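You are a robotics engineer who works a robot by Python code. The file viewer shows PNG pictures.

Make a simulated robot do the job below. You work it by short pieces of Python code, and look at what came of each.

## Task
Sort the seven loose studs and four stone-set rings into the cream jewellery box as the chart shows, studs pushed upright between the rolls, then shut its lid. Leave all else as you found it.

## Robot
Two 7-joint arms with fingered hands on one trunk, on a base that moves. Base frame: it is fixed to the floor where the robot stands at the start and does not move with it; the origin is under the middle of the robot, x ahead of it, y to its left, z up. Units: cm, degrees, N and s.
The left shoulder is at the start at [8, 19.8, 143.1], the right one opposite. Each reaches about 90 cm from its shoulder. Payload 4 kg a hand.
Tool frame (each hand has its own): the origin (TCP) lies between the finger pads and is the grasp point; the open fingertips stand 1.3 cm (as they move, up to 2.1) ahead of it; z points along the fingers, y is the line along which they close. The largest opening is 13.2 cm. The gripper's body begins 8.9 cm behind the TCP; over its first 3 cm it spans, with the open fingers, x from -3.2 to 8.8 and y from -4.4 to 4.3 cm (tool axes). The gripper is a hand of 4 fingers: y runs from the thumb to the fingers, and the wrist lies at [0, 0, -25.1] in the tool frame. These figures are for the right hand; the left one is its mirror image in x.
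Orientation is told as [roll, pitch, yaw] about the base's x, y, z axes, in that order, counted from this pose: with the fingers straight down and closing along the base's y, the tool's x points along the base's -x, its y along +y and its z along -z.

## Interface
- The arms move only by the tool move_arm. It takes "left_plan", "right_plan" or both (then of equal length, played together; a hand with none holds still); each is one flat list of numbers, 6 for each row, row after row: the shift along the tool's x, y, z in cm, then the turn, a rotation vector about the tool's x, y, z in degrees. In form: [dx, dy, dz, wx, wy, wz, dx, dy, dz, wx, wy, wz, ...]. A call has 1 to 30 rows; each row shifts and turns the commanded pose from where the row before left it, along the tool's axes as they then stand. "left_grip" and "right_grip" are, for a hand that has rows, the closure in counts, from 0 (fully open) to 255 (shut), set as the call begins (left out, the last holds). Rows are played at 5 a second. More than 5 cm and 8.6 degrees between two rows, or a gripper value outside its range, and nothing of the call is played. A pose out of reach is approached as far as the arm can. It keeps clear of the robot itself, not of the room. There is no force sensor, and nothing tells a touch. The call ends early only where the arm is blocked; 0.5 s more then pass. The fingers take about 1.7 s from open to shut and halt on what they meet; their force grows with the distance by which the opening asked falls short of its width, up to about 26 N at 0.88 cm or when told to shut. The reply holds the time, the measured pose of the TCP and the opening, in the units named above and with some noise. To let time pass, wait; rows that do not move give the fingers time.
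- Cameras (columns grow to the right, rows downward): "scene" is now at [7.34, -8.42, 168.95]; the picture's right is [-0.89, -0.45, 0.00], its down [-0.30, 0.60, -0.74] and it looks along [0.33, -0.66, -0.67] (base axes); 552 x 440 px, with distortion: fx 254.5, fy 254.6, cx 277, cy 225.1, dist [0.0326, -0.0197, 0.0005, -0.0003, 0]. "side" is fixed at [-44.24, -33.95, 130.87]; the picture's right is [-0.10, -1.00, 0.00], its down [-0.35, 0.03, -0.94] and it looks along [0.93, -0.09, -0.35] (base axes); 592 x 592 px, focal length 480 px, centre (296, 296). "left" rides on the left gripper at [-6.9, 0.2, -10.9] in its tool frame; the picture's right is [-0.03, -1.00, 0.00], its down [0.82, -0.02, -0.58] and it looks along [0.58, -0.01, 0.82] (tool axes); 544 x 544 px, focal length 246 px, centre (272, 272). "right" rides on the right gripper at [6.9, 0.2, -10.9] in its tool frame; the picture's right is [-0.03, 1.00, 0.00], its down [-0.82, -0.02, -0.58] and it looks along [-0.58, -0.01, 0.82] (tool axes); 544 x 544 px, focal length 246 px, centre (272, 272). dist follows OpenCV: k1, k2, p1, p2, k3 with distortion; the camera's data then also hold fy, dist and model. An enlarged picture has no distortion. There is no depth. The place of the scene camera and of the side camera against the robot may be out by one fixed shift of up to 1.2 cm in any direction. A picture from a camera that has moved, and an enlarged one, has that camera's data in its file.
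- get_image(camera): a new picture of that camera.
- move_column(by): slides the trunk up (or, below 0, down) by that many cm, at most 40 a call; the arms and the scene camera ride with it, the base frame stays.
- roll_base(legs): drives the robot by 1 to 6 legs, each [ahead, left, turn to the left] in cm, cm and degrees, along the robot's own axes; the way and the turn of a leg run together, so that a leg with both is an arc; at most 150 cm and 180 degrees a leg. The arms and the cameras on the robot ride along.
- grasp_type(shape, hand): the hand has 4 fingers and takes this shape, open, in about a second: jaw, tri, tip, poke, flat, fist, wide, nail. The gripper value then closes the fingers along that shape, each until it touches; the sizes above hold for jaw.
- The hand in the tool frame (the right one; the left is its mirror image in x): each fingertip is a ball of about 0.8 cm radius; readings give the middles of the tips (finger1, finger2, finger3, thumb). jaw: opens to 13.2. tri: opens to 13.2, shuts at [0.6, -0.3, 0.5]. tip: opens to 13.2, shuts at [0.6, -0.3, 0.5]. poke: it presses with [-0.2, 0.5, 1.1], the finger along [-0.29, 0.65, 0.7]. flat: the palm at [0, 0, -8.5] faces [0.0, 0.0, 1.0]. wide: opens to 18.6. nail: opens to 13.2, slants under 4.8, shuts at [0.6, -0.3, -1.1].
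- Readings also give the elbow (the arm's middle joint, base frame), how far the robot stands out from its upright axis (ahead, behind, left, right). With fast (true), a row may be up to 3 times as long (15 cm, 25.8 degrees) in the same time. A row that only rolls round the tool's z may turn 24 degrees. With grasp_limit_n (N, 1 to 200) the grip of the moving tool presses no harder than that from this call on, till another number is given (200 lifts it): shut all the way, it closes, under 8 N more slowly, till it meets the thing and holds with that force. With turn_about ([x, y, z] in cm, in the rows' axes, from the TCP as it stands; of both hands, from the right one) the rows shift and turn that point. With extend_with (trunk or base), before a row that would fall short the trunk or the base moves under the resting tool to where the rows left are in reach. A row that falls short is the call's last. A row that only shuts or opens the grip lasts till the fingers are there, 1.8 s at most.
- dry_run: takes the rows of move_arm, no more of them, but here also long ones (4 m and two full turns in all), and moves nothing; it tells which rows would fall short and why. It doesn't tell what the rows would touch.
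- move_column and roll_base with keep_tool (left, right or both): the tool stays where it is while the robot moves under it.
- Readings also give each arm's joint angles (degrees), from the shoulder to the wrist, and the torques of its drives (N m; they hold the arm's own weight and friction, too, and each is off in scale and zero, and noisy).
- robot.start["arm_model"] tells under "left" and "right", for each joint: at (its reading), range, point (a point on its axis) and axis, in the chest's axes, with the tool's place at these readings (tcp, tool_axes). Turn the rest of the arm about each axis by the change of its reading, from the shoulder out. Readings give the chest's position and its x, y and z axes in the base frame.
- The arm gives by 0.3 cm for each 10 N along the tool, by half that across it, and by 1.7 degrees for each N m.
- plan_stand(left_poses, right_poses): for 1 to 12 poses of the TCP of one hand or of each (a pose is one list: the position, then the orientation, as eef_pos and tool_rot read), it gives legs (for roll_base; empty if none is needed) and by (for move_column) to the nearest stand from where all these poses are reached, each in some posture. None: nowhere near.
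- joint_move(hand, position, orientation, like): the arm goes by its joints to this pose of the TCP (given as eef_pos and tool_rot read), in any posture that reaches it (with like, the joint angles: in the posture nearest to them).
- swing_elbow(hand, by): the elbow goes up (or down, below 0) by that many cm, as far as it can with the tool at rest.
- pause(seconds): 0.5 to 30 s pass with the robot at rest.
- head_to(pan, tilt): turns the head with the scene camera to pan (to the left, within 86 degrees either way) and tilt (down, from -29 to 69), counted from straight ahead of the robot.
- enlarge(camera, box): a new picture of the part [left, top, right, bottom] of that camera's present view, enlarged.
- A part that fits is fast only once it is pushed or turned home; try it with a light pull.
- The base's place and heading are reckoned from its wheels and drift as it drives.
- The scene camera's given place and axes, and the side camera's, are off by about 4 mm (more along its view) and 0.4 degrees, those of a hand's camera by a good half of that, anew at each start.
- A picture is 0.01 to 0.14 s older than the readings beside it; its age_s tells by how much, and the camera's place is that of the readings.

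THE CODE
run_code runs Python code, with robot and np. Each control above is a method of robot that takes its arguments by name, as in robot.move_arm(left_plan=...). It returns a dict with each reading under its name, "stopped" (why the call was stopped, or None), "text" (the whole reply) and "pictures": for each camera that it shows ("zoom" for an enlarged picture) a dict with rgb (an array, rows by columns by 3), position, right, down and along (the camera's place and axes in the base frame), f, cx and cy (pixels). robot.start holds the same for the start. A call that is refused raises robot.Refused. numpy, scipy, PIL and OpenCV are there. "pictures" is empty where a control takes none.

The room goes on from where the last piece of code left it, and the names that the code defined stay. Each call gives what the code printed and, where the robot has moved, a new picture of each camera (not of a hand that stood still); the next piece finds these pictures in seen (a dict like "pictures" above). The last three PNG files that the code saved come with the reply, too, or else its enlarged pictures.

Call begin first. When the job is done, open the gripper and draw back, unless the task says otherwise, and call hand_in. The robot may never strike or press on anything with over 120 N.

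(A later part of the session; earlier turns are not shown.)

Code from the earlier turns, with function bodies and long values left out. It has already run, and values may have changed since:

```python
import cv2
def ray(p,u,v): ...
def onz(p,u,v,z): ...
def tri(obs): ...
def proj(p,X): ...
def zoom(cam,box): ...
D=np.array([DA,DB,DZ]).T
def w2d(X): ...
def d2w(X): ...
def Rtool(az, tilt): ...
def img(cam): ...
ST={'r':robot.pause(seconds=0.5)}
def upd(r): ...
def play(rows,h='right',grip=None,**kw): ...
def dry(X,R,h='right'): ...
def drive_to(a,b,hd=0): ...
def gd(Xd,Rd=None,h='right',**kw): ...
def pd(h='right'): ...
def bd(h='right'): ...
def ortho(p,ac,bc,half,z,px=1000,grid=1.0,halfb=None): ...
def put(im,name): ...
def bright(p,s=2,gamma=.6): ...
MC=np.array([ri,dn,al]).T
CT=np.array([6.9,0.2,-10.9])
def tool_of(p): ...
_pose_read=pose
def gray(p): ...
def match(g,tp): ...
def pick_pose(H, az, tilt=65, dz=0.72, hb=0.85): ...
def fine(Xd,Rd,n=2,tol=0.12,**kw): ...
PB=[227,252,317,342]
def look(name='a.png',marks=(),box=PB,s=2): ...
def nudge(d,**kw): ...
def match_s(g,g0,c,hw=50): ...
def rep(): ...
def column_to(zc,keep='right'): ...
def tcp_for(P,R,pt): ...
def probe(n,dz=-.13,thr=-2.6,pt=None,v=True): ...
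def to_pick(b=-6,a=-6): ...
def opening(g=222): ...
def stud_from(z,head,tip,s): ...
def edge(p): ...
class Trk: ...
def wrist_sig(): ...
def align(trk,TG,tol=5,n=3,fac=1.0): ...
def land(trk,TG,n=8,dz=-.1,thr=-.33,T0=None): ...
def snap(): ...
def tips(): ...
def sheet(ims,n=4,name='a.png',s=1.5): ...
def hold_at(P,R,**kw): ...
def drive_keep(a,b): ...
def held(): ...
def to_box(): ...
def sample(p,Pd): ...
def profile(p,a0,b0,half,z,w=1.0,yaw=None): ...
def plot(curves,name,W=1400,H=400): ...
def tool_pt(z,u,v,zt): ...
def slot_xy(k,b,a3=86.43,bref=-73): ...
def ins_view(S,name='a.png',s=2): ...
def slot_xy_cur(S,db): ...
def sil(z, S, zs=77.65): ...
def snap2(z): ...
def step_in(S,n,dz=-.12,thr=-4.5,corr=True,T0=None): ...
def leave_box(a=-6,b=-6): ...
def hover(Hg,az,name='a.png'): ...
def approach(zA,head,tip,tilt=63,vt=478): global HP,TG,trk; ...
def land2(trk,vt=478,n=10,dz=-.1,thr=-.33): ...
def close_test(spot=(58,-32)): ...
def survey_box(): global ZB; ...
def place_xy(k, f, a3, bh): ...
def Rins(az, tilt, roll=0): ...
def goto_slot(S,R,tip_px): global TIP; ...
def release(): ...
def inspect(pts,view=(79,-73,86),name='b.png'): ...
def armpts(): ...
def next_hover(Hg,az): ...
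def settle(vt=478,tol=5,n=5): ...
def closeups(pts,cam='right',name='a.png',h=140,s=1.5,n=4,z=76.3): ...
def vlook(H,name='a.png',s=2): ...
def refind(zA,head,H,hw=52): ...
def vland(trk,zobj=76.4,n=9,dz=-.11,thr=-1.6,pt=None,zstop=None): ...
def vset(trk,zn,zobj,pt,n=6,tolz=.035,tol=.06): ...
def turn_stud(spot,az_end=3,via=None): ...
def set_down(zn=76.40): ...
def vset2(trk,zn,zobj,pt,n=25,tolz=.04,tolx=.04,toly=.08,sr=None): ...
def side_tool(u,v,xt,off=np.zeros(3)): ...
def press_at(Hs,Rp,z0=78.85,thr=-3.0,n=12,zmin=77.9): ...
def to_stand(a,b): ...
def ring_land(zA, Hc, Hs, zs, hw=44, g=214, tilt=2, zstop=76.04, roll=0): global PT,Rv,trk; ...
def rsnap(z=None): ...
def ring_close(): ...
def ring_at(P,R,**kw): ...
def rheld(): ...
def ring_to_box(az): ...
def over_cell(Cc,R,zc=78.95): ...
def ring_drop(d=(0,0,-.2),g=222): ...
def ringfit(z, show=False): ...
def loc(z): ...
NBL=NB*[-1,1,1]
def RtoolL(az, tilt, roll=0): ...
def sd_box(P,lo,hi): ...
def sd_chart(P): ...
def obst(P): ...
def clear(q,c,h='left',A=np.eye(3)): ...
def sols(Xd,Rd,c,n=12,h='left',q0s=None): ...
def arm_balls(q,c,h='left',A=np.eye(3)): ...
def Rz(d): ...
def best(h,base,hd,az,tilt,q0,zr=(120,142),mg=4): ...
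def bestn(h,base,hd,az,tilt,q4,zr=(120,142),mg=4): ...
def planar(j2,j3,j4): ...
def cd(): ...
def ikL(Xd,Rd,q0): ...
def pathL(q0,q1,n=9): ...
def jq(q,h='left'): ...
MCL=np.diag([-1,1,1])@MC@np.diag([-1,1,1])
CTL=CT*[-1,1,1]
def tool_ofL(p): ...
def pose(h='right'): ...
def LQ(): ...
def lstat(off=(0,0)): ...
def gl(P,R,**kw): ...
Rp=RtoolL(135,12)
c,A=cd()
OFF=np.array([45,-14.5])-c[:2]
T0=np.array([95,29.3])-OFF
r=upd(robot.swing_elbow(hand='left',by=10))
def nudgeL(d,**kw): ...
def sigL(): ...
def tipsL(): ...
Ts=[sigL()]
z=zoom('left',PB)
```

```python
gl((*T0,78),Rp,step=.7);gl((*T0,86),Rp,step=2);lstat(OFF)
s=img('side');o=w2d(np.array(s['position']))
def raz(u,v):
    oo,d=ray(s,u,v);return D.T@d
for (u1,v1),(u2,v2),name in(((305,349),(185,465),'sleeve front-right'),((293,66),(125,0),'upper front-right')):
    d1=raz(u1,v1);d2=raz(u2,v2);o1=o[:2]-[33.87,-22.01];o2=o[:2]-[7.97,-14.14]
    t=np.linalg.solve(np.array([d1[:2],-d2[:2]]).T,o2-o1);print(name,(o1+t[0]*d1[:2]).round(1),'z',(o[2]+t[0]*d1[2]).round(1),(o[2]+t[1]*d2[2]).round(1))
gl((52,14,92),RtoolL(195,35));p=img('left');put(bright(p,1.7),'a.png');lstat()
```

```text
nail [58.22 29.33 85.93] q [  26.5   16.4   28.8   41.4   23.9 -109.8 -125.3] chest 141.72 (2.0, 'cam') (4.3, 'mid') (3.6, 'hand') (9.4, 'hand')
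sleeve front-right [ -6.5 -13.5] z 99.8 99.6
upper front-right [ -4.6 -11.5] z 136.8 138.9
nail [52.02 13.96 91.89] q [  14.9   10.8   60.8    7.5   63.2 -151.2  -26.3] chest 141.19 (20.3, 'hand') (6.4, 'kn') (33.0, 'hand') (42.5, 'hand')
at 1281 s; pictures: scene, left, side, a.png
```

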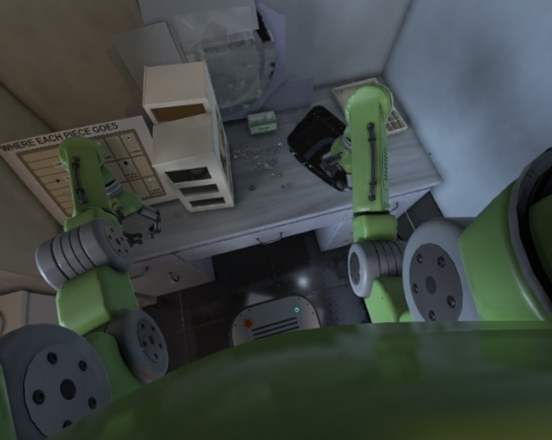

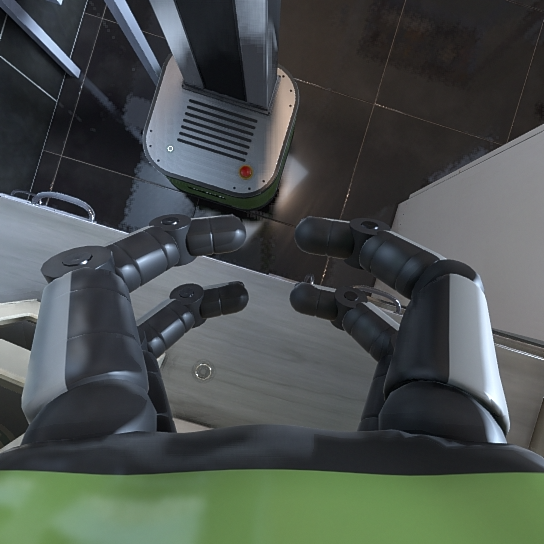

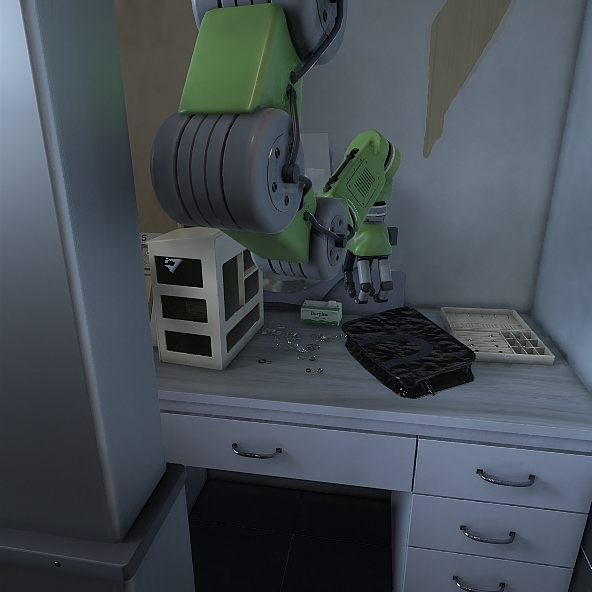

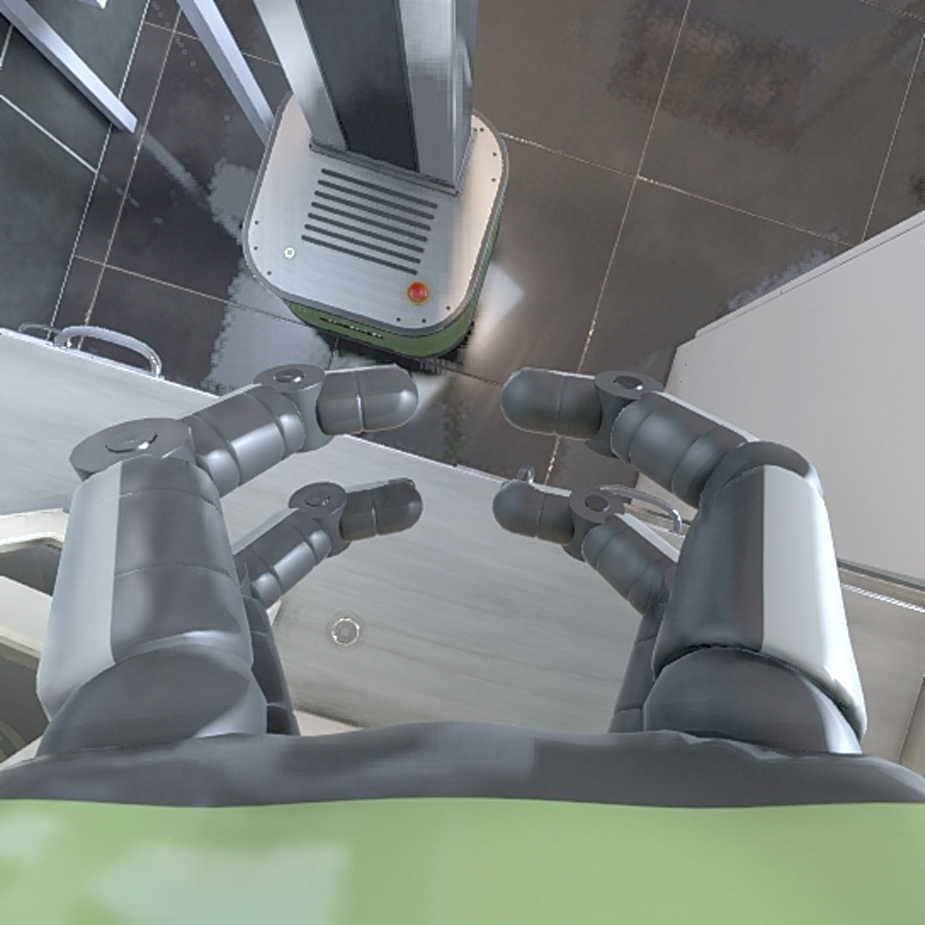

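```python
c,A=cd()
for zz in(20,25,30,35):
    print(zz,[(w2d(onz(p,u/1.7,v/1.7,zz))-c)[:2].round(1).tolist() for u,v in((460,190),(310,147),(340,317),(492,250),(262,175))])
print('handle',[w2d(onz(p,110/1.7,328/1.7,zz)).round(1) for zz in(64,67,70)],'edge',w2d(onz(p,100/1.7,362/1.7,76)).round(1))
def nat(base,Wp,j4=14,zc=142.3):
    S=np.array(base)+[7.9,19.8];d=np.array(Wp[:2])-S;hh=np.linalg.norm(d);v=zc-Wp[2];L=np.hypot(hh,v);j3s=np.arange(-10,80,.5);Ls=np.array([np.linalg.norm(planar(0,j,j4)[5]) for j in j3s[::8]]);Ls=np.interp(j3s,j3s[::8],Ls)
    if L>Ls.max()-.15: L=Ls.max()-.15;v=np.sqrt(L*L-hh*hh);zc=Wp[2]+v
    j3=j3s[np.argmin(abs(Ls-L))];P=planar(0,j3,j4);j2=np.degrees(np.arctan2(hh,v)-np.arctan2(P[5][0],-P[5][2]));q=[np.degrees(np.arctan2(d[1],d[0])),j2,j3,j4,0,0,0]
    Pp,r,nm,_,_=arm_balls(q,np.array([*base,zc]));m=[n in('fore','elb','mid','up') for n in nm];o=obst(Pp);return (o['chart']-r)[m].min(),(o['org']-r)[m].min(),j3,zc
for base in((45,-14.5),(49,-18),(51,-20),(53,-22),(53,-18),(53,-15)):
    print(base,' | '.join('%s c%.1f o%.1f j3 %d z%d'%((Wp[:2],)+nat(base,Wp)) for Wp in((95,29.3,101),(97,28,101),(98.5,27,100.6),(100,29,101),(102,29,101))))
```

```text
20 [[-10.5, 13.6], [-10.1, -18.0], [21.3, -2.5], [-0.7, 23.3], [-1.8, -25.6]]
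25 [[-7.4, 14.4], [-7.0, -15.3], [22.5, -0.8], [1.8, 23.6], [0.8, -22.5]]
30 [[-4.3, 15.3], [-3.9, -12.6], [23.8, 1.0], [4.4, 23.8], [3.4, -19.3]]
35 [[-1.2, 16.1], [-0.8, -9.9], [25.1, 2.8], [6.9, 24.1], [6.0, -16.2]]
handle [array([ 48.1, -22.5,  64. ]), array([ 48.3, -19.9,  67. ]), array([ 48.5, -17.3,  70. ])] edge [ 51.5 -12.   76. ]
(45, -14.5) (95, 29.3) c-0.5 o6.8 j3 14 z142 | (97, 28) c1.0 o7.0 j3 0 z142 | (98.5, 27) c1.2 o6.1 j3 0 z140 | (100, 29) c1.7 o6.0 j3 0 z138 | (102, 29) c2.0 o5.2 j3 0 z135
(49, -18) (95, 29.3) c-0.5 o4.0 j3 24 z142 | (97, 28) c0.6 o3.8 j3 18 z142 | (98.5, 27) c1.4 o4.1 j3 8 z142 | (100, 29) c2.6 o5.0 j3 0 z140 | (102, 29) c3.0 o4.2 j3 0 z138
(51, -20) (95, 29.3) c-0.4 o2.7 j3 26 z142 | (97, 28) c0.7 o2.5 j3 22 z142 | (98.5, 27) c1.4 o2.6 j3 14 z142 | (100, 29) c2.9 o4.5 j3 0 z141 | (102, 29) c3.4 o3.7 j3 0 z139
(53, -22) (95, 29.3) c-0.2 o1.5 j3 27 z142 | (97, 28) c0.8 o1.3 j3 24 z142 | (98.5, 27) c1.5 o1.4 j3 18 z142 | (100, 29) c3.3 o4.0 j3 0 z141 | (102, 29) c3.8 o3.1 j3 0 z139
(53, -18) (95, 29.3) c-0.6 o2.4 j3 40 z142 | (97, 28) c0.3 o2.0 j3 36 z142 | (98.5, 27) c0.8 o1.7 j3 32 z142 | (100, 29) c2.2 o3.2 j3 20 z142 | (102, 29) c4.0 o5.0 j3 4 z142
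(53, -15) (95, 29.3) c-0.8 o3.5 j3 47 z142 | (97, 28) c0.1 o3.1 j3 43 z142 | (98.5, 27) c0.5 o2.7 j3 39 z142 | (100, 29) c1.8 o3.7 j3 30 z142 | (102, 29) c3.1 o4.6 j3 20 z142
at 1281 s; pictures: none, as the robot has not moved
```

```python
c,A=cd();print(dry(d2w(np.r_[c[:2]+[35,-39],94]),D@Rtool(110,0),'right'))
def sweep(q,bases,zc=142):
    for b in bases:
        cl=clear(q,np.array([*b,zc]));print(b,cl)
for rel,az,tl in(((46,51,107),200,-15),((47,52,107),180,-20),((47,54,106),200,-20)):
    R=RtoolL(az,tl);q,e=ikL(np.array([c[0]+rel[0],c[1]+rel[1],rel[2]])-R@NBL,R,[35,20,70,20,50,-130,-70]);print(rel,q.round(),round(e,2))
    sweep(q,[(24,-15),(32,-15),(38,-15),(44,-15),(50,-15),(50,-19)])
```

```text
every row is in reach
right fingertips at the last pose, as now bent (base frame): [[29.6, -61.0, 95.2], [29.9, -64.6, 95.2], [26.5, -64.9, 95.2], [26.2, -61.3, 95.1]]
(46, 51, 107) [  44.  -18.   88.   41.   47. -121.  -71.] 0.02
(24, -15) {'chart': (17.8, 'kn'), 'org': (20.4, 'elb'), 'wallL': (7.9, 'kn'), 'wallB': (39.8, 'kn'), 'board': (32.2, 'kn')}
(32, -15) {'chart': (11.7, 'kn'), 'org': (14.9, 'mid'), 'wallL': (7.9, 'kn'), 'wallB': (31.8, 'kn'), 'board': (24.8, 'kn')}
(38, -15) {'chart': (9.0, 'kn'), 'org': (11.8, 'mid'), 'wallL': (7.9, 'kn'), 'wallB': (25.8, 'kn'), 'board': (19.6, 'kn')}
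(44, -15) {'chart': (7.8, 'kn'), 'org': (9.9, 'mid'), 'wallL': (7.9, 'kn'), 'wallB': (19.8, 'kn'), 'board': (14.9, 'kn')}
(50, -15) {'chart': (8.1, 'kn'), 'org': (8.8, 'mid'), 'wallL': (7.9, 'kn'), 'wallB': (13.8, 'kn'), 'board': (11.3, 'kn')}
(50, -19) {'chart': (8.1, 'kn'), 'org': (8.2, 'mid'), 'wallL': (11.9, 'kn'), 'wallB': (13.8, 'kn'), 'board': (7.9, 'kn')}
(47, 52, 107) [  49.  -12.   81.   42.   56. -120.  -94.] 0.0
(24, -15) {'chart': (18.7, 'kn'), 'org': (20.6, 'mid'), 'wallL': (6.2, 'kn'), 'wallB': (41.0, 'kn'), 'board': (33.7, 'kn')}
(32, -15) {'chart': (12.4, 'kn'), 'org': (15.0, 'mid'), 'wallL': (6.2, 'kn'), 'wallB': (33.0, 'kn'), 'board': (26.4, 'kn')}
(38, -15) {'chart': (9.2, 'kn'), 'org': (12.0, 'mid'), 'wallL': (6.2, 'kn'), 'wallB': (27.0, 'kn'), 'board': (21.2, 'kn')}
(44, -15) {'chart': (7.4, 'kn'), 'org': (9.7, 'mid'), 'wallL': (6.2, 'kn'), 'wallB': (21.0, 'kn'), 'board': (16.4, 'kn')}
(50, -15) {'chart': (8.5, 'kn'), 'org': (8.5, 'mid'), 'wallL': (6.2, 'kn'), 'wallB': (15.0, 'kn'), 'board': (12.7, 'kn')}
(50, -19) {'chart': (8.5, 'kn'), 'org': (8.0, 'mid'), 'wallL': (10.2, 'kn'), 'wallB': (15.0, 'kn'), 'board': (9.4, 'kn')}
(47, 54, 106) [  47.  -14.   81.   44.   46. -113.  -78.] 0.02
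(24, -15) {'chart': (16.7, 'kn'), 'org': (20.1, 'elb'), 'wallL': (5.0, 'kn'), 'wallB': (39.2, 'kn'), 'board': (32.7, 'kn')}
(32, -15) {'chart': (10.5, 'kn'), 'org': (14.4, 'mid'), 'wallL': (5.0, 'kn'), 'wallB': (31.2, 'kn'), 'board': (25.7, 'kn')}
(38, -15) {'chart': (7.8, 'kn'), 'org': (11.2, 'mid'), 'wallL': (5.0, 'kn'), 'wallB': (25.2, 'kn'), 'board': (20.8, 'kn')}
(44, -15) {'chart': (6.4, 'kn'), 'org': (9.1, 'mid'), 'wallL': (5.0, 'kn'), 'wallB': (19.2, 'kn'), 'board': (16.6, 'kn')}
(50, -15) {'chart': (7.0, 'kn'), 'org': (8.1, 'mid'), 'wallL': (5.0, 'kn'), 'wallB': (13.2, 'kn'), 'board': (13.7, 'kn')}
(50, -19) {'chart': (7.0, 'kn'), 'org': (7.5, 'mid'), 'wallL': (9.0, 'kn'), 'wallB': (13.2, 'kn'), 'board': (10.0, 'kn')}
at 1281 s; pictures: scene, side
```

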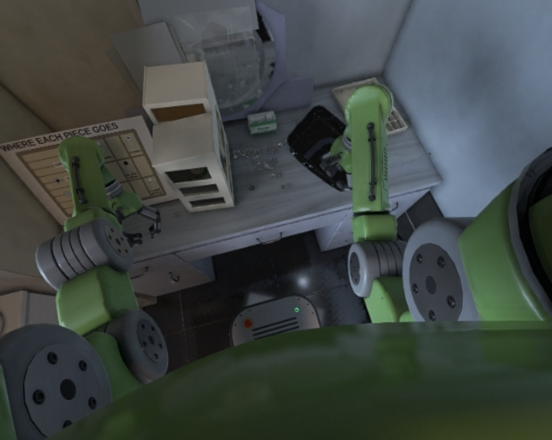

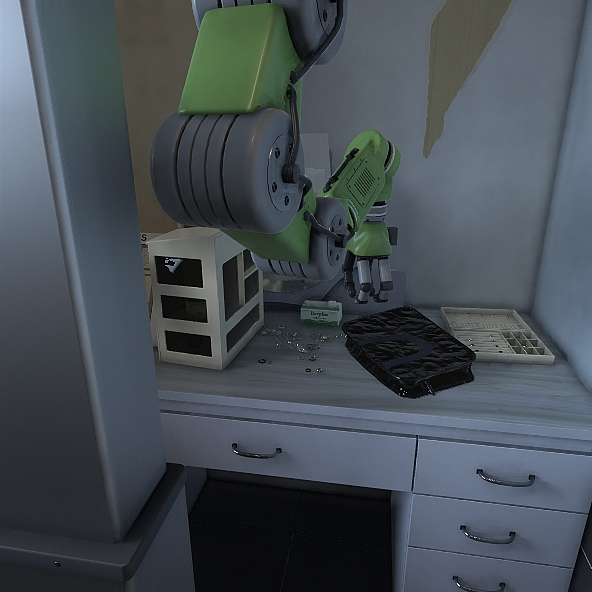

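```python
c,A=cd();gd(np.r_[c[:2]+[35,-39],95],Rtool(110,0),step=3);bd()
Rcar=RtoolL(200,-15);gl((54,24,98),RtoolL(198,5));gl((c[0]+47,c[1]+49,107.5),Rcar);lstat()
drive_to(24,-15);drive_to(36,-18);lstat();bd()
```

```text
t 1282.9 None right desk [ 43.24 -53.44  95.23] x [-0.341  0.94  -0.002] z [-0.002 -0.003 -1.   ] w 1.63 [[1.72, 1.7, -1.11], [-1.83, 1.65, -1.17], [-1.8, -1.65, -1.12], [1.77, -1.67, -0.94]] q [34.3, -34.0, 68.0, 72.5, 50.5, -135.3, -4.3] chest 141.19
nail [ 55.21  34.12 107.61] q [  40.5  -14.8   77.6   55.8   53.4 -132.1  -59.5] chest 140.49 (29.8, 'kn') (23.3, 'kn') (45.5, 'kn') (54.2, 'kn')
base [ 23.62 -15.6 ] -0.8 None
base [ 36.38 -17.78] -0.2 None
nail [ 82.94  31.28 107.63] q [  40.3  -14.7   77.4   55.9   53.  -131.9  -59.5] chest 140.7 (9.0, 'kn') (8.2, 'mid') (18.0, 'kn') (26.5, 'kn')
t 1290.1 None right desk [ 71.9  -56.24  95.42] x [-0.351  0.936 -0.003] z [ 0.002 -0.002 -1.   ] w 1.63 [[1.72, 1.7, -1.11], [-1.83, 1.65, -1.17], [-1.8, -1.65, -1.12], [1.77, -1.67, -0.94]] q [34.2, -34.1, 69.2, 72.0, 51.4, -136.5, -3.4] chest 140.7
at 1290 s; pictures: scene, right, left, side
```

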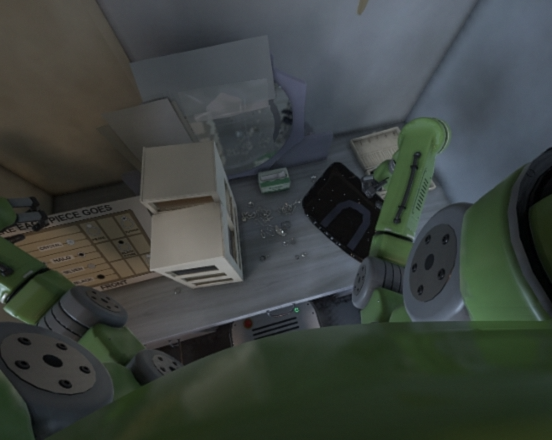

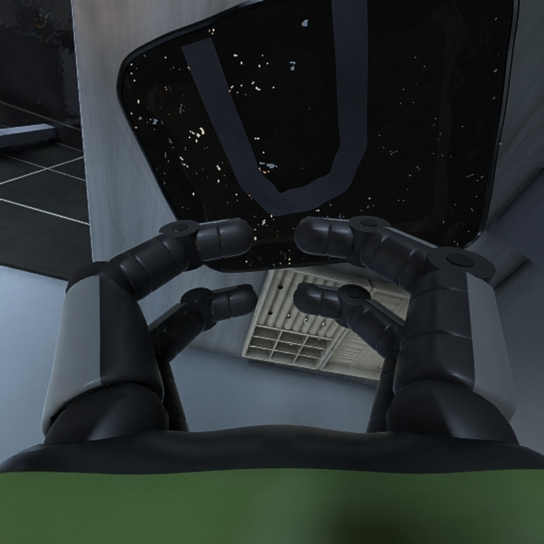

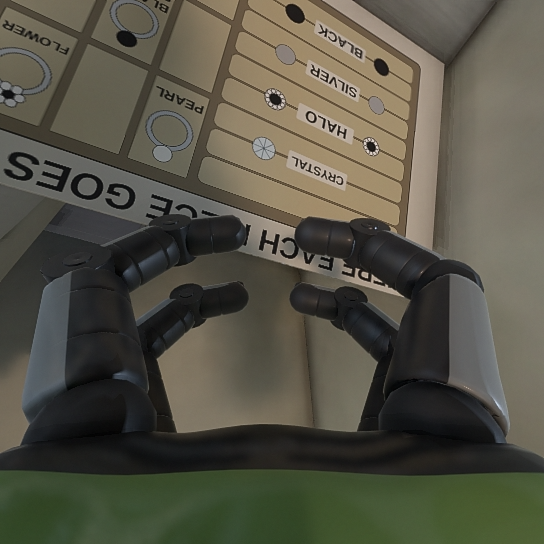

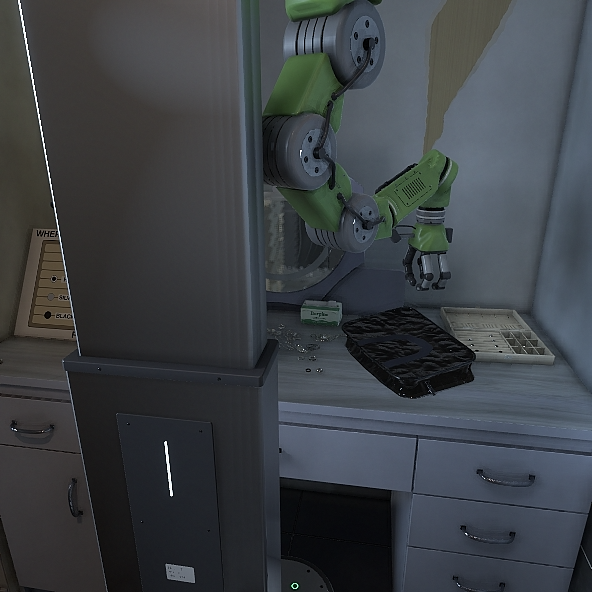

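```python
pA=img('left');drive_to(43,-18.5);pB=img('left');lstat();drive_to(49.5,-19);pC=img('left');lstat()
sheet([bright(pA,1),bright(pB,1),bright(pC,1)],3,s=1.1)
```

```text
base [ 42.66 -18.29] -0.3 None
nail [ 90.2   30.5  107.47] q [  40.2  -14.6   77.4   55.8   53.  -131.9  -59.5] chest 140.63 (7.4, 'kn') (5.2, 'mid') (10.9, 'kn') (19.2, 'kn')
base [ 49.65 -18.98] 0.1 None
nail [ 96.92  29.9  107.46] q [  40.1  -14.5   77.3   55.7   52.9 -131.9  -59.4] chest 140.64 (8.1, 'kn') (4.9, 'mid') (5.0, 'kn') (12.4, 'kn')
at 1293 s; pictures: scene, right, left, side, a.png
```

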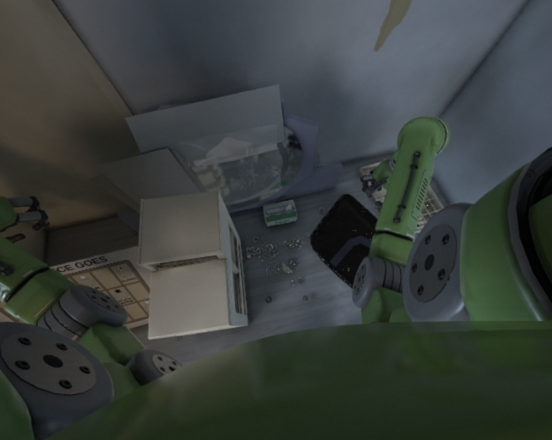

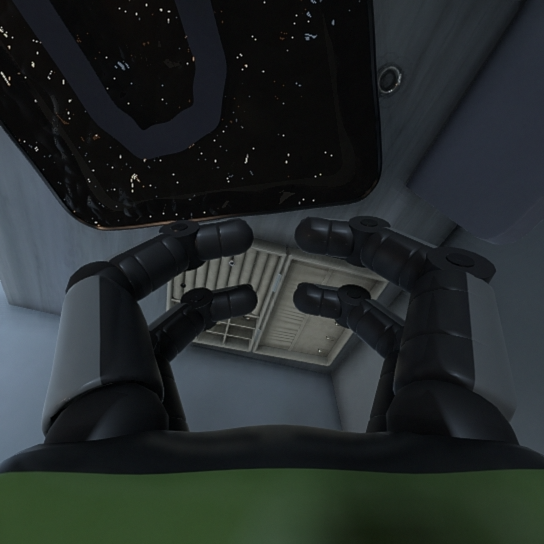

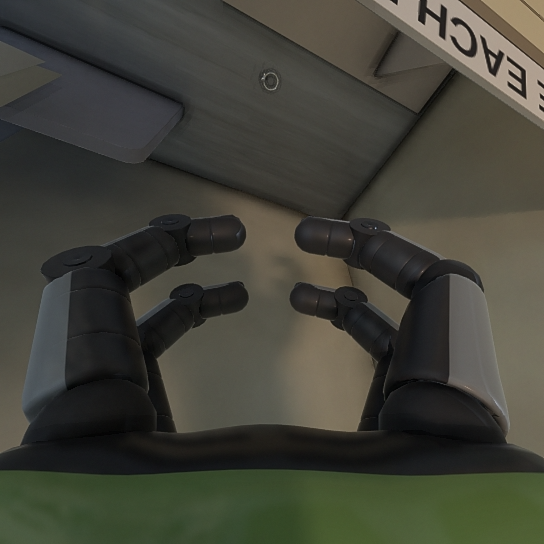

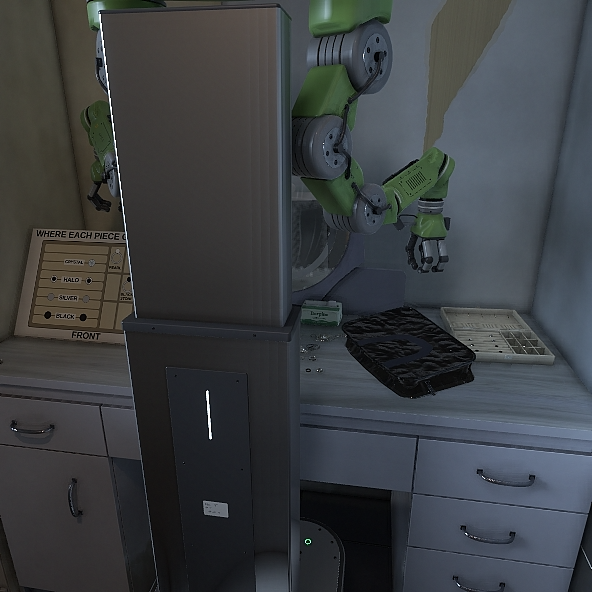

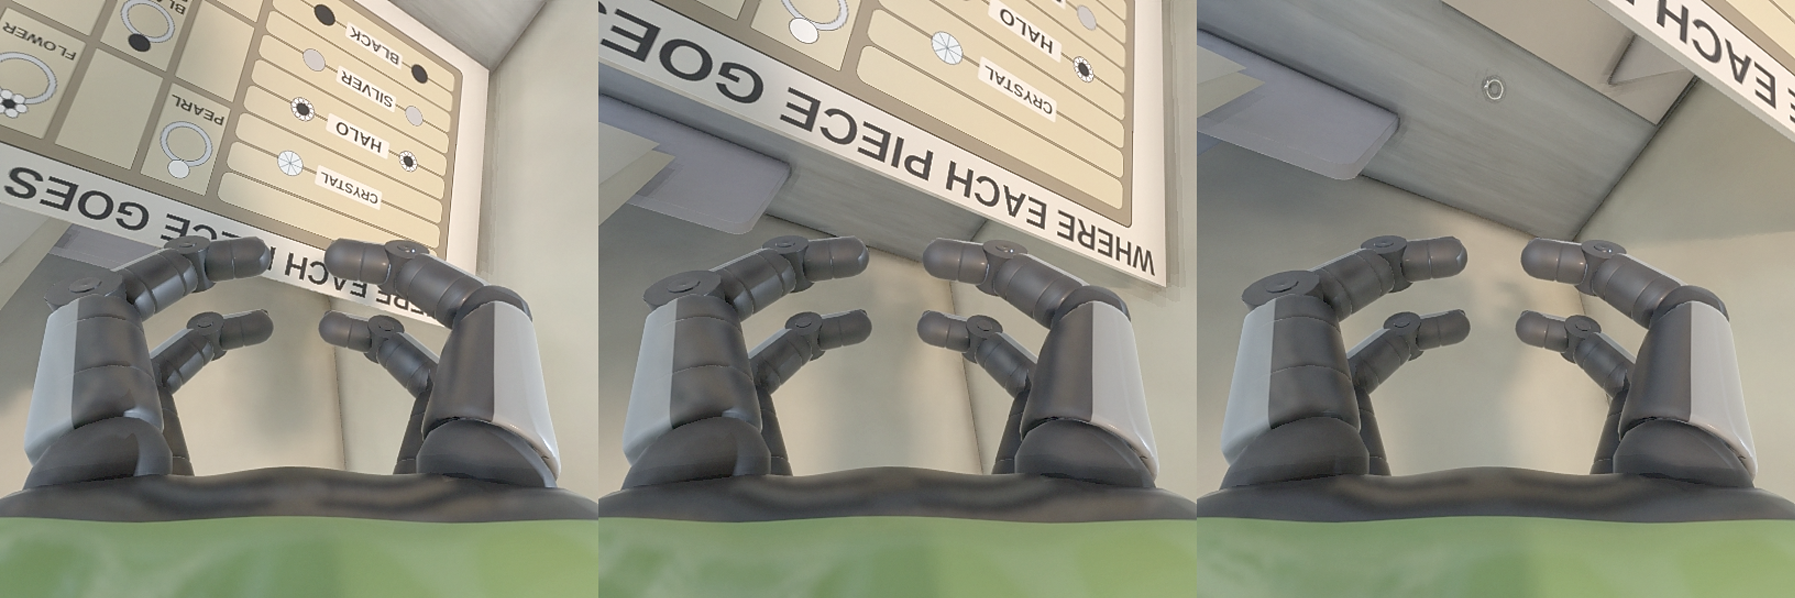

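```python
def plane(p,uv1,uv2):
    o,d1=ray(p,*uv1);_,d2=ray(p,*uv2);n=np.cross(d1,d2);n/=np.linalg.norm(n);return D.T@n,w2d(o)
pl=[plane(pB,(1.5,71),(515,262)),plane(pC,(357,0),(543,127)),plane(pA,(0,183),(405,295))]
for b in(15,25,35,45):
    M=np.array([[n[0],n[2]] for n,o in pl]);y=np.array([n@o-n[1]*b for n,o in pl]);print(b,np.linalg.solve(M[:2],y[:2]).round(2),np.linalg.lstsq(M,y,rcond=None)[0].round(2))
z=zoom('left',[230,40,310,120]);print(w2d(onz(z,272,272,76.2)).round(2));put(ortho(z,95,29.3,3,76.2,700,.5),'a.png')
z=zoom('left',[0,0,544,544]);put(ortho(pC,100,28,14,76,900,2,22),'b.png')
```

```text
15 [ 85.9  103.61] [ 86.   102.62]
25 [ 85.9  103.33] [ 85.98 102.52]
35 [ 85.9  103.05] [ 85.96 102.42]
45 [ 85.91 102.77] [ 85.95 102.33]
[94.35 28.76 76.2 ]
at 1293 s; pictures: a.png, b.png
```

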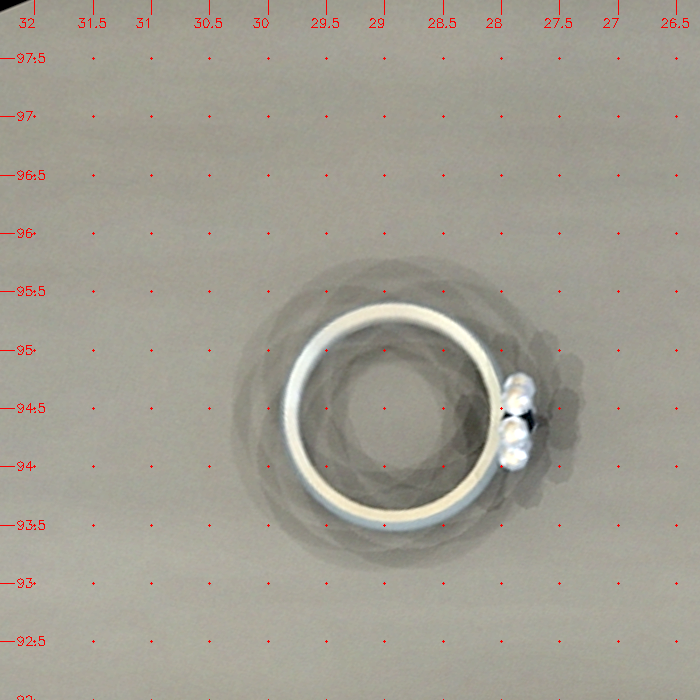

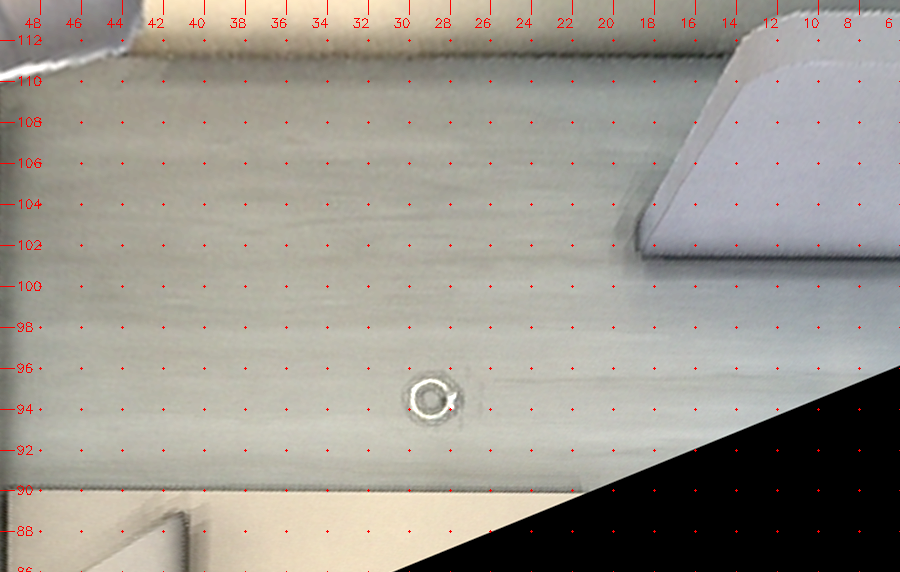

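```python
gl((90,30,107.5),Rcar,step=2.5);pD=img('left');lstat()
gl((96,31,107),RtoolL(200,0),step=2.5);pE=img('left');lstat()
sheet([bright(pD,1.5),bright(pE,1.5)],2,s=1)
```

```text
nail [ 89.72  30.15 107.51] q [  47.7  -28.7   83.    65.8   57.6 -134.9  -64.2] chest 140.64 (7.4, 'kn') (3.6, 'mid') (11.2, 'kn') (19.7, 'kn')
nail [ 96.    31.09 107.  ] q [  39.2    1.1   78.2   31.9   57.8 -144.9  -51.5] chest 140.64 (8.7, 'kn') (7.0, 'mid') (6.2, 'kn') (12.3, 'kn')
at 1296 s; pictures: scene, right, left, side, a.png
```

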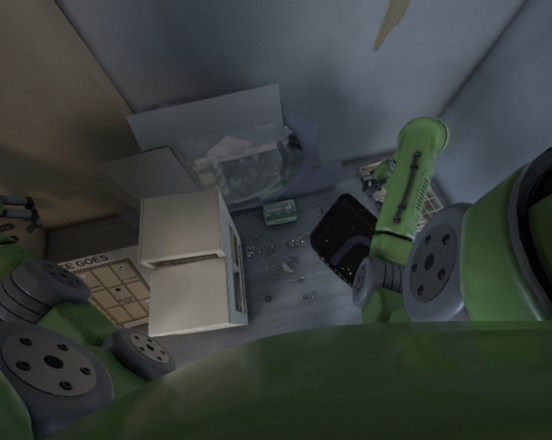

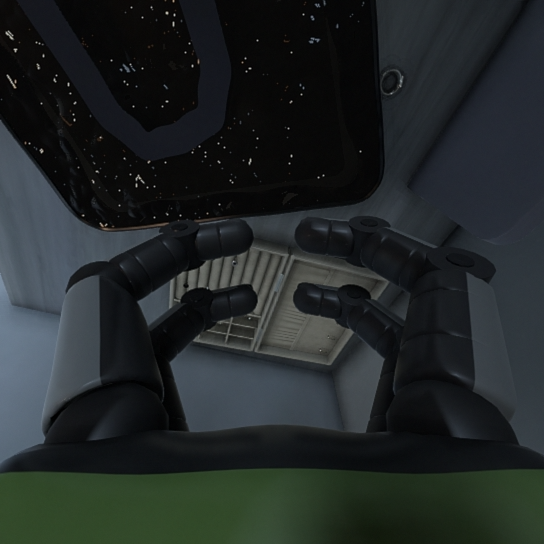

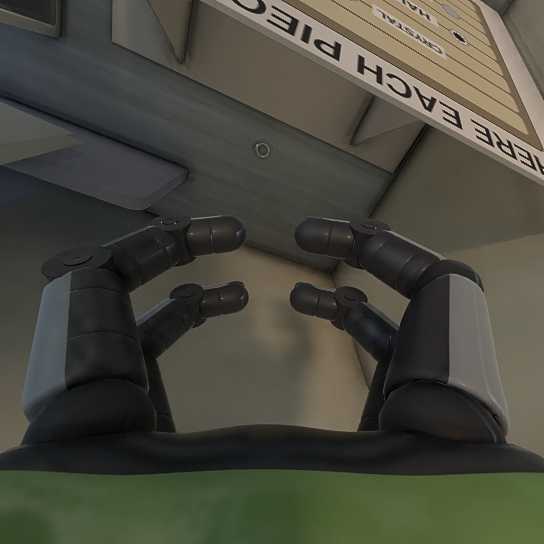

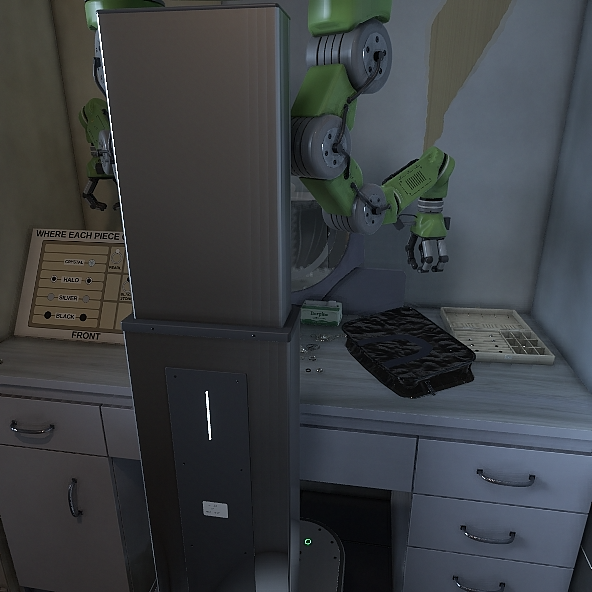

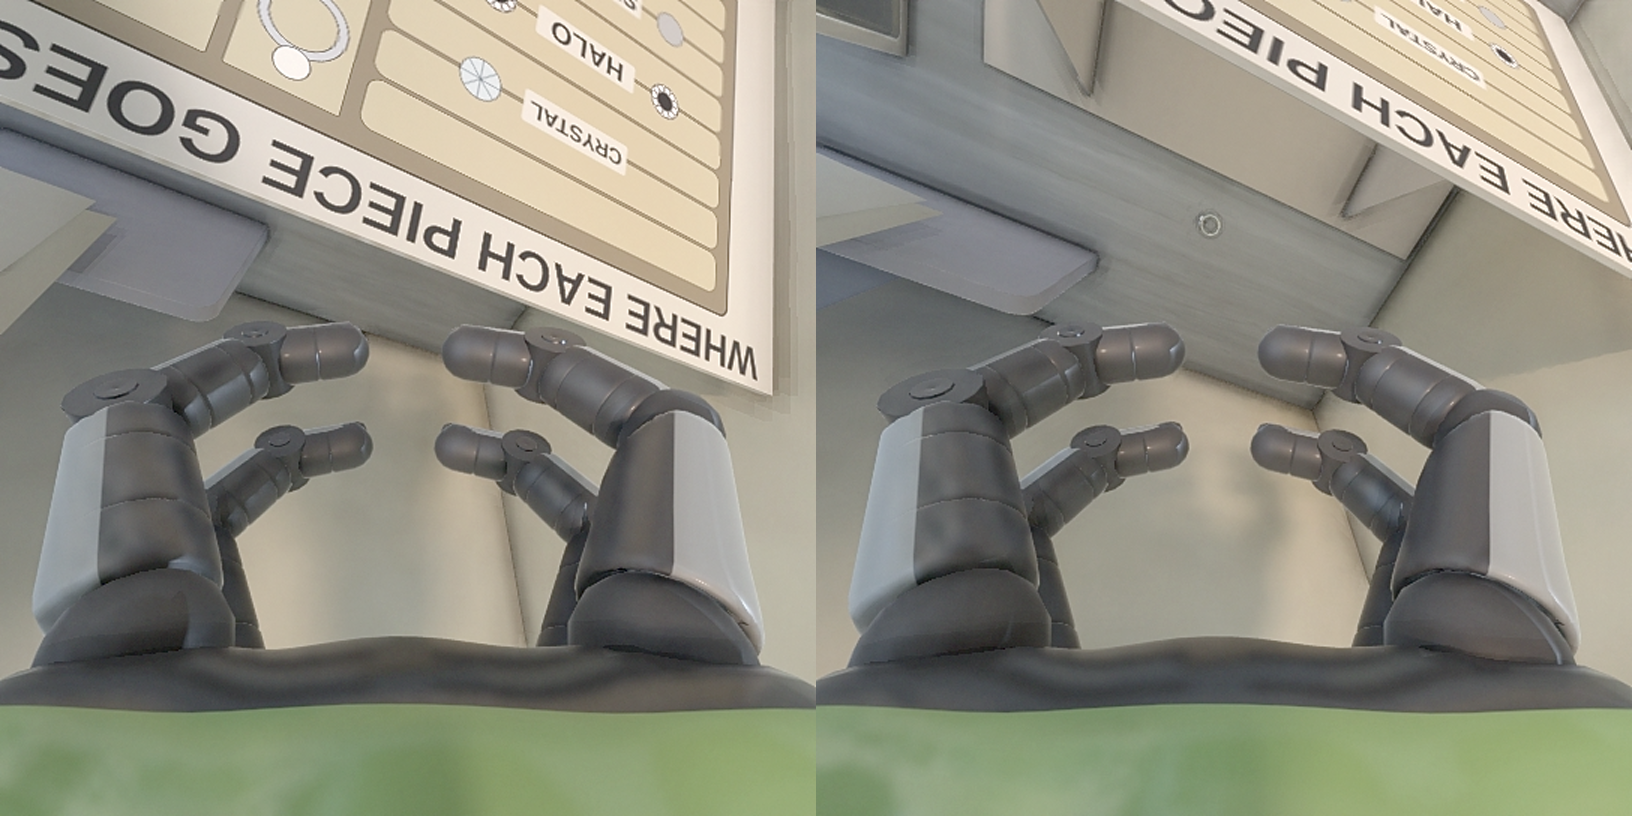

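```python
pl=[plane(pD,(0,104/1.5),(771/1.5,395/1.5)),plane(pC,(357,0),(543,127)),plane(pE,((1112-816)/1.5,0),(543,278/1.5))]
for b in(15,25,35,45):
    M=np.array([[n[0],n[2]] for n,o in pl]);y=np.array([n@o-n[1]*b for n,o in pl]);print(b,np.linalg.solve(M[:2],y[:2]).round(2),np.linalg.solve(M[::2],y[::2]).round(2),np.linalg.lstsq(M,y,rcond=None)[0].round(2))
print('board corner',w2d(tri([(pD,(212/1.5,320/1.5)),(pE,((1035-816)/1.5,313/1.5))])[0]) if False else '')
print(w2d(onz(pE,(1209-816)/1.5,224/1.5,76.2)).round(2))
```

```text
15 [ 85.84 102.55] [ 85.84 102.56] [ 85.84 102.56]
25 [ 85.86 102.5 ] [ 85.86 102.49] [ 85.86 102.49]
35 [ 85.87 102.45] [ 85.89 102.42] [ 85.88 102.43]
45 [ 85.88 102.4 ] [ 85.91 102.35] [ 85.9  102.36]
board corner 
[94.41 28.98 76.2 ]
at 1296 s; pictures: none, as the robot has not moved
```

```python
X,e=tri([(pD,212/1.5,320/1.5),(pE,(1035-816)/1.5,313/1.5)]);print('purple top',w2d(X).round(1),e)
X,e=tri([(pD,117/1.5,218/1.5),(pE,(939-816)/1.5,212/1.5)]);print('sheet foot',w2d(X).round(1),e)
sc=img('scene');z=zoom('scene',[60,90,240,270]);put(bright(z,1.5),'a.png')
def sd_chart(P):
    p0=np.array([70.6,76.]);p1=np.array([85.7,102.5]);u=(p1-p0);L=np.linalg.norm(u);u/=L
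    Q=P[:,[0,2]]-p0;t=np.clip(Q@u,0,L);d=np.linalg.norm(Q-t[:,None]*u,axis=1);db=np.maximum(0,np.maximum(7.5-P[:,1],P[:,1]-50.5));return np.hypot(d,db)-.3
RG=np.array([94.42,28.95]);base=(49.65,-18.98)
for az in(135,150,180,215,225):
    s=''
    for tl in(8,12,16,20):
        R=RtoolL(az,tl);X=np.r_[RG,76]-R@NBL;Wp=X-25.1*R[:,2];s+=' | t%d W%s c%.1f o%.1f j3 %d z%d'%((tl,Wp.round(1))+nat(base,Wp))
    print(az,s)
```

```text
purple top [102.7  18.3  90.8] [0.2, 0.2]
sheet foot [99.4  9.8 86.5] [0.22, 0.22]
135  | t8 W[ 95.8  27.8 100.9] c-0.3 o2.7 j3 25 z142 | t12 W[ 97.   26.6 100.7] c0.2 o2.4 j3 22 z142 | t16 W[ 98.2  25.4 100.4] c0.8 o2.2 j3 17 z142 | t20 W[ 99.4  24.2 100. ] c1.4 o2.2 j3 10 z142
150  | t8 W[ 96.   28.2 100.9] c-0.1 o3.1 j3 22 z142 | t12 W[ 97.5  27.4 100.7] c0.7 o3.2 j3 16 z142 | t16 W[ 99.   26.5 100.4] c1.7 o3.7 j3 5 z142 | t20 W[100.5  25.7 100. ] c2.3 o3.6 j3 0 z141
180  | t8 W[ 96.2  29.1 100.9] c0.2 o3.8 j3 18 z142 | t12 W[ 97.9  29.1 100.7] c1.7 o5.1 j3 1 z142 | t16 W[ 99.6  29.1 100.4] c2.0 o4.4 j3 0 z140 | t20 W[101.3  29.1 100. ] c2.0 o3.5 j3 0 z138
215  | t8 W[ 95.7  30.1 100.9] c0.1 o4.2 j3 16 z142 | t12 W[ 97.2  31.1 100.7] c1.3 o5.7 j3 0 z141 | t16 W[ 98.6  32.1 100.4] c1.4 o5.0 j3 0 z139 | t20 W[100.  33. 100.] c1.2 o4.0 j3 0 z136
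225  | t8 W[ 95.5  30.3 100.9] c-0.0 o4.3 j3 16 z142 | t12 W[ 96.8  31.5 100.7] c1.1 o5.9 j3 0 z141 | t16 W[ 98.   32.7 100.4] c1.1 o5.3 j3 0 z139 | t20 W[ 99.2  33.9 100. ] c0.9 o4.3 j3 0 z136
at 1296 s; pictures: a.png
```

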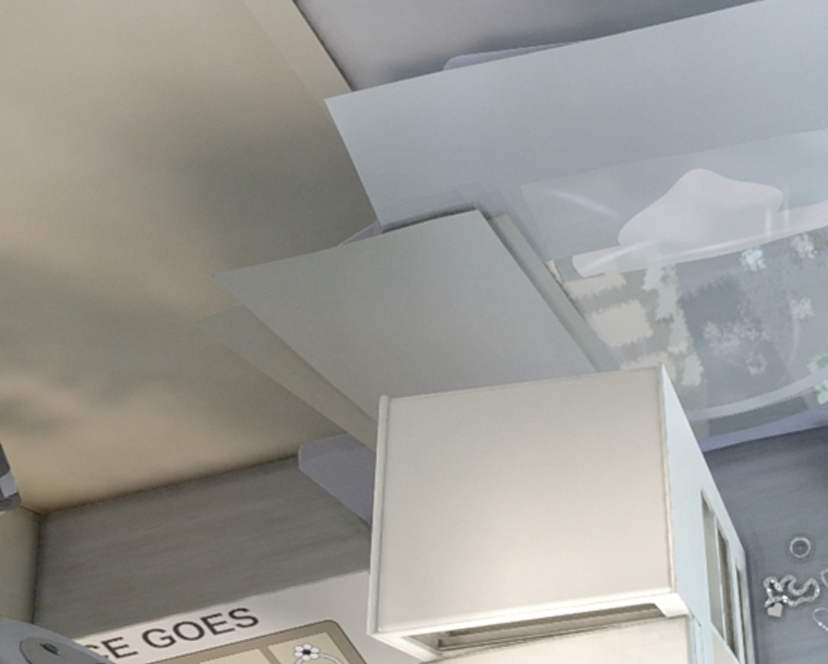

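```python
o,d=ray(sc,106.7,149.8);o=w2d(o);d=D.T@d
for a_ in(99,101,104):print('sheet corner',(o+d*(a_-o[0])/d[0]).round(1))
for rl in(5,-5):
    R=RtoolL(267,7,rl);X=np.r_[RG,76]-R@NBL;print(rl,(X-25.1*R[:,2]).round(1))
for base in((49.65,-19),(49.65,-21),(49.65,-23),(51.5,-21),(51.5,-23)):
    s=str(base)
    for tl,rl in((4,4),(8,4),(8,6),(12,6)):
        R=RtoolL(267,tl,rl)
        if R[0,2]>0: R=RtoolL(267,tl,-rl)
        X=np.r_[RG,76]-R@NBL;Wp=X-25.1*R[:,2];s+=' | t%d r%d c%.1f o%.1f j3 %d z%d'%((tl,rl)+nat(base,Wp))+' (%.1f)'%nat(base,Wp,6)[0]
    print(s)
```

```text
sheet corner [ 99.    3.8 120.4]
sheet corner [101.    5.  118.3]
sheet corner [104.    6.8 115.2]
5 [ 96.5  30.1 100.9]
-5 [ 92.2  30.4 100.8]
(49.65, -19) | t4 r4 c0.0 o3.5 j3 20 z142 (0.6) | t8 r4 c0.4 o4.8 j3 10 z142 (1.1) | t8 r6 c1.3 o5.8 j3 0 z142 (1.8) | t12 r6 c1.0 o5.7 j3 0 z140 (1.5)
(49.65, -21) | t4 r4 c0.5 o3.6 j3 10 z142 (1.1) | t8 r4 c0.9 o4.9 j3 0 z141 (1.3) | t8 r6 c1.1 o4.5 j3 0 z140 (1.6) | t12 r6 c0.8 o4.3 j3 0 z139 (1.3)
(49.65, -23) | t4 r4 c0.8 o3.8 j3 0 z141 (1.3) | t8 r4 c0.6 o3.5 j3 0 z140 (1.1) | t8 r6 c0.9 o3.1 j3 0 z139 (1.4) | t12 r6 c0.5 o2.9 j3 0 z137 (1.0)
(51.5, -21) | t4 r4 c0.2 o2.3 j3 22 z142 (0.8) | t8 r4 c0.6 o3.6 j3 12 z142 (1.2) | t8 r6 c1.4 o4.4 j3 4 z142 (2.0) | t12 r6 c1.3 o4.9 j3 0 z140 (1.8)
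(51.5, -23) | t4 r4 c0.6 o2.6 j3 11 z142 (1.3) | t8 r4 c1.1 o4.1 j3 0 z141 (1.5) | t8 r6 c1.4 o3.7 j3 0 z140 (1.8) | t12 r6 c1.0 o3.4 j3 0 z139 (1.5)
at 1296 s; pictures: none, as the robot has not moved
```

```python
def obst(P):
    return {'chart':sd_chart(P),'org':np.minimum(sd_box(P,(62,-13,76),(78,5,108.5)),sd_box(P,(77,-13,76),(92,5,113.5))),'wallL':50-P[:,1],'wallB':111-P[:,0],'board':np.minimum(sd_box(P,(101,-45,76),(112,19,91)),sd_box(P,(98,-45,76),(112,11,135)))}
def cmin():
    c,A=cd();return min(v[0] for v in clear(LQ(),c,'left',A).values())
Rp=RtoolL(267,7,6)
for P,R in(((98,32,107),RtoolL(235,0,0)),((98.5,32,104),RtoolL(267,0,0)),((98.5,32,98),RtoolL(267,2,2)),((98,32,93),RtoolL(267,4,4)),((97.5,31.5,88),Rp)):
    gl(P,R,step=2,ang=6);lstat()
    if cmin()<2.5: break
upd(robot.swing_elbow(hand='left',by=10));lstat()
```

```text
nail [ 97.9   31.78 106.91] q [  37.     6.4   79.5   21.5   51.7 -137.5  -20. ] chest 140.62 (8.8, 'kn') (7.2, 'up') (12.0, 'cam') (7.4, 'kn')
nail [ 98.5   31.84 104.13] q [  36.     8.    77.4   17.4   46.2 -128.7    7.4] chest 140.33 (7.6, 'kn') (6.9, 'up') (9.7, 'cam') (6.1, 'kn')
nail [98.58 32.25 98.06] q [  36.5   12.1   65.9   17.2   42.1 -121.2    2. ] chest 140.33 (5.6, 'kn') (5.9, 'mid') (10.4, 'cam') (5.8, 'kn')
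nail [97.71 32.18 92.88] q [  36.9   15.9   56.3   16.1   38.8 -115.3   -1.8] chest 140.33 (6.5, 'kn') (5.1, 'mid') (9.9, 'kn') (6.4, 'kn')
nail [97.61 31.41 88.14] q [  36.9   22.5   43.5   14.9   36.7 -109.1   -5.1] chest 140.62 (8.0, 'hand') (4.9, 'mid') (7.8, 'kn') (6.5, 'hand')
nail [97.58 31.37 87.95] q [  36.8   24.2   43.6    9.8   34.4 -104.6   -7.4] chest 141.32 (8.2, 'hand') (5.7, 'mid') (7.5, 'cam') (6.3, 'hand')
at 1303 s; pictures: scene, left, side
```

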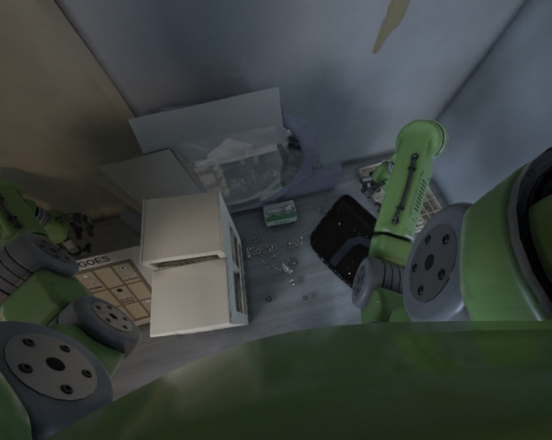

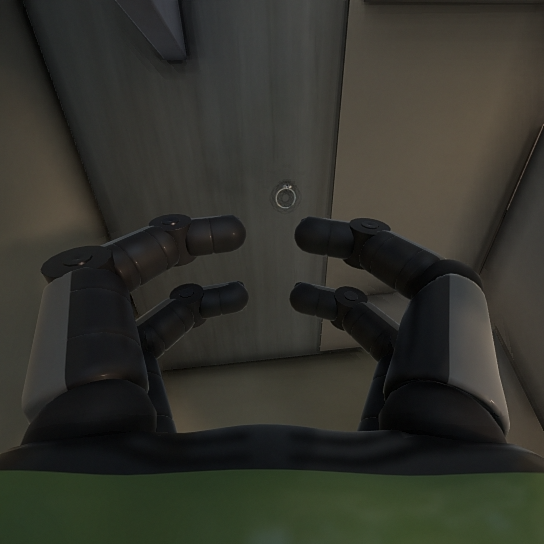

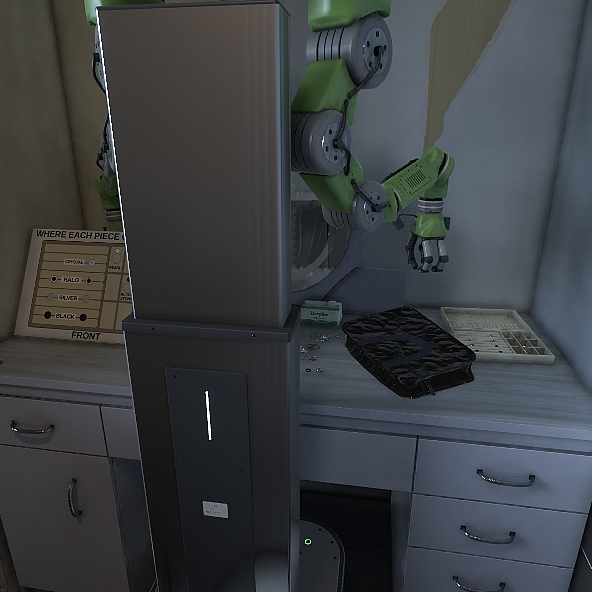

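```python
CH0=zoom('side',[20,215,130,325])
def chart_shift():
    z=zoom('side',[20,215,130,325]);g=lambda p:cv2.cvtColor(p['rgb'],cv2.COLOR_RGB2GRAY).astype(np.float32)[70:400,40:420]
    (dx,dy),r=cv2.phaseCorrelate(g(CH0),g(z));return round(dx,2),round(dy,2)
gl((96,30.3,83),Rp,step=1.5);upd(robot.swing_elbow(hand='left',by=10));lstat()
gl((94.6,29.6,80),Rp,step=1);upd(robot.swing_elbow(hand='left',by=10));lstat();print(chart_shift(),sigL())
p=img('left');uv=proj(p,d2w((*RG,76.25)));zF1=zoom('left',[uv[0]-45,uv[1]-45,uv[0]+45,uv[1]+45]);put(bright(zF1,1.3),'a.png');put(ortho(zF1,94.4,28.9,2,76.25,700,.5),'b.png')
```

```text
nail [96.05 30.23 82.9 ] q [ 36.9  23.6  39.4   7.4  30.2 -95.  -11.9] chest 141.45 (5.7, 'fore') (5.0, 'mid') (4.2, 'cam') (8.0, 'hand')
nail [94.64 29.92 80.23] q [ 37.4  22.3  37.2   8.   28.6 -91.3 -14. ] chest 141.08 (3.0, 'fore') (4.3, 'mid') (4.1, 'cam') (9.5, 'hand')
(0.0, -0.0) [12.95 10.92  5.81 -0.11 -0.19]
at 1308 s; pictures: scene, left, side, a.png, b.png
```

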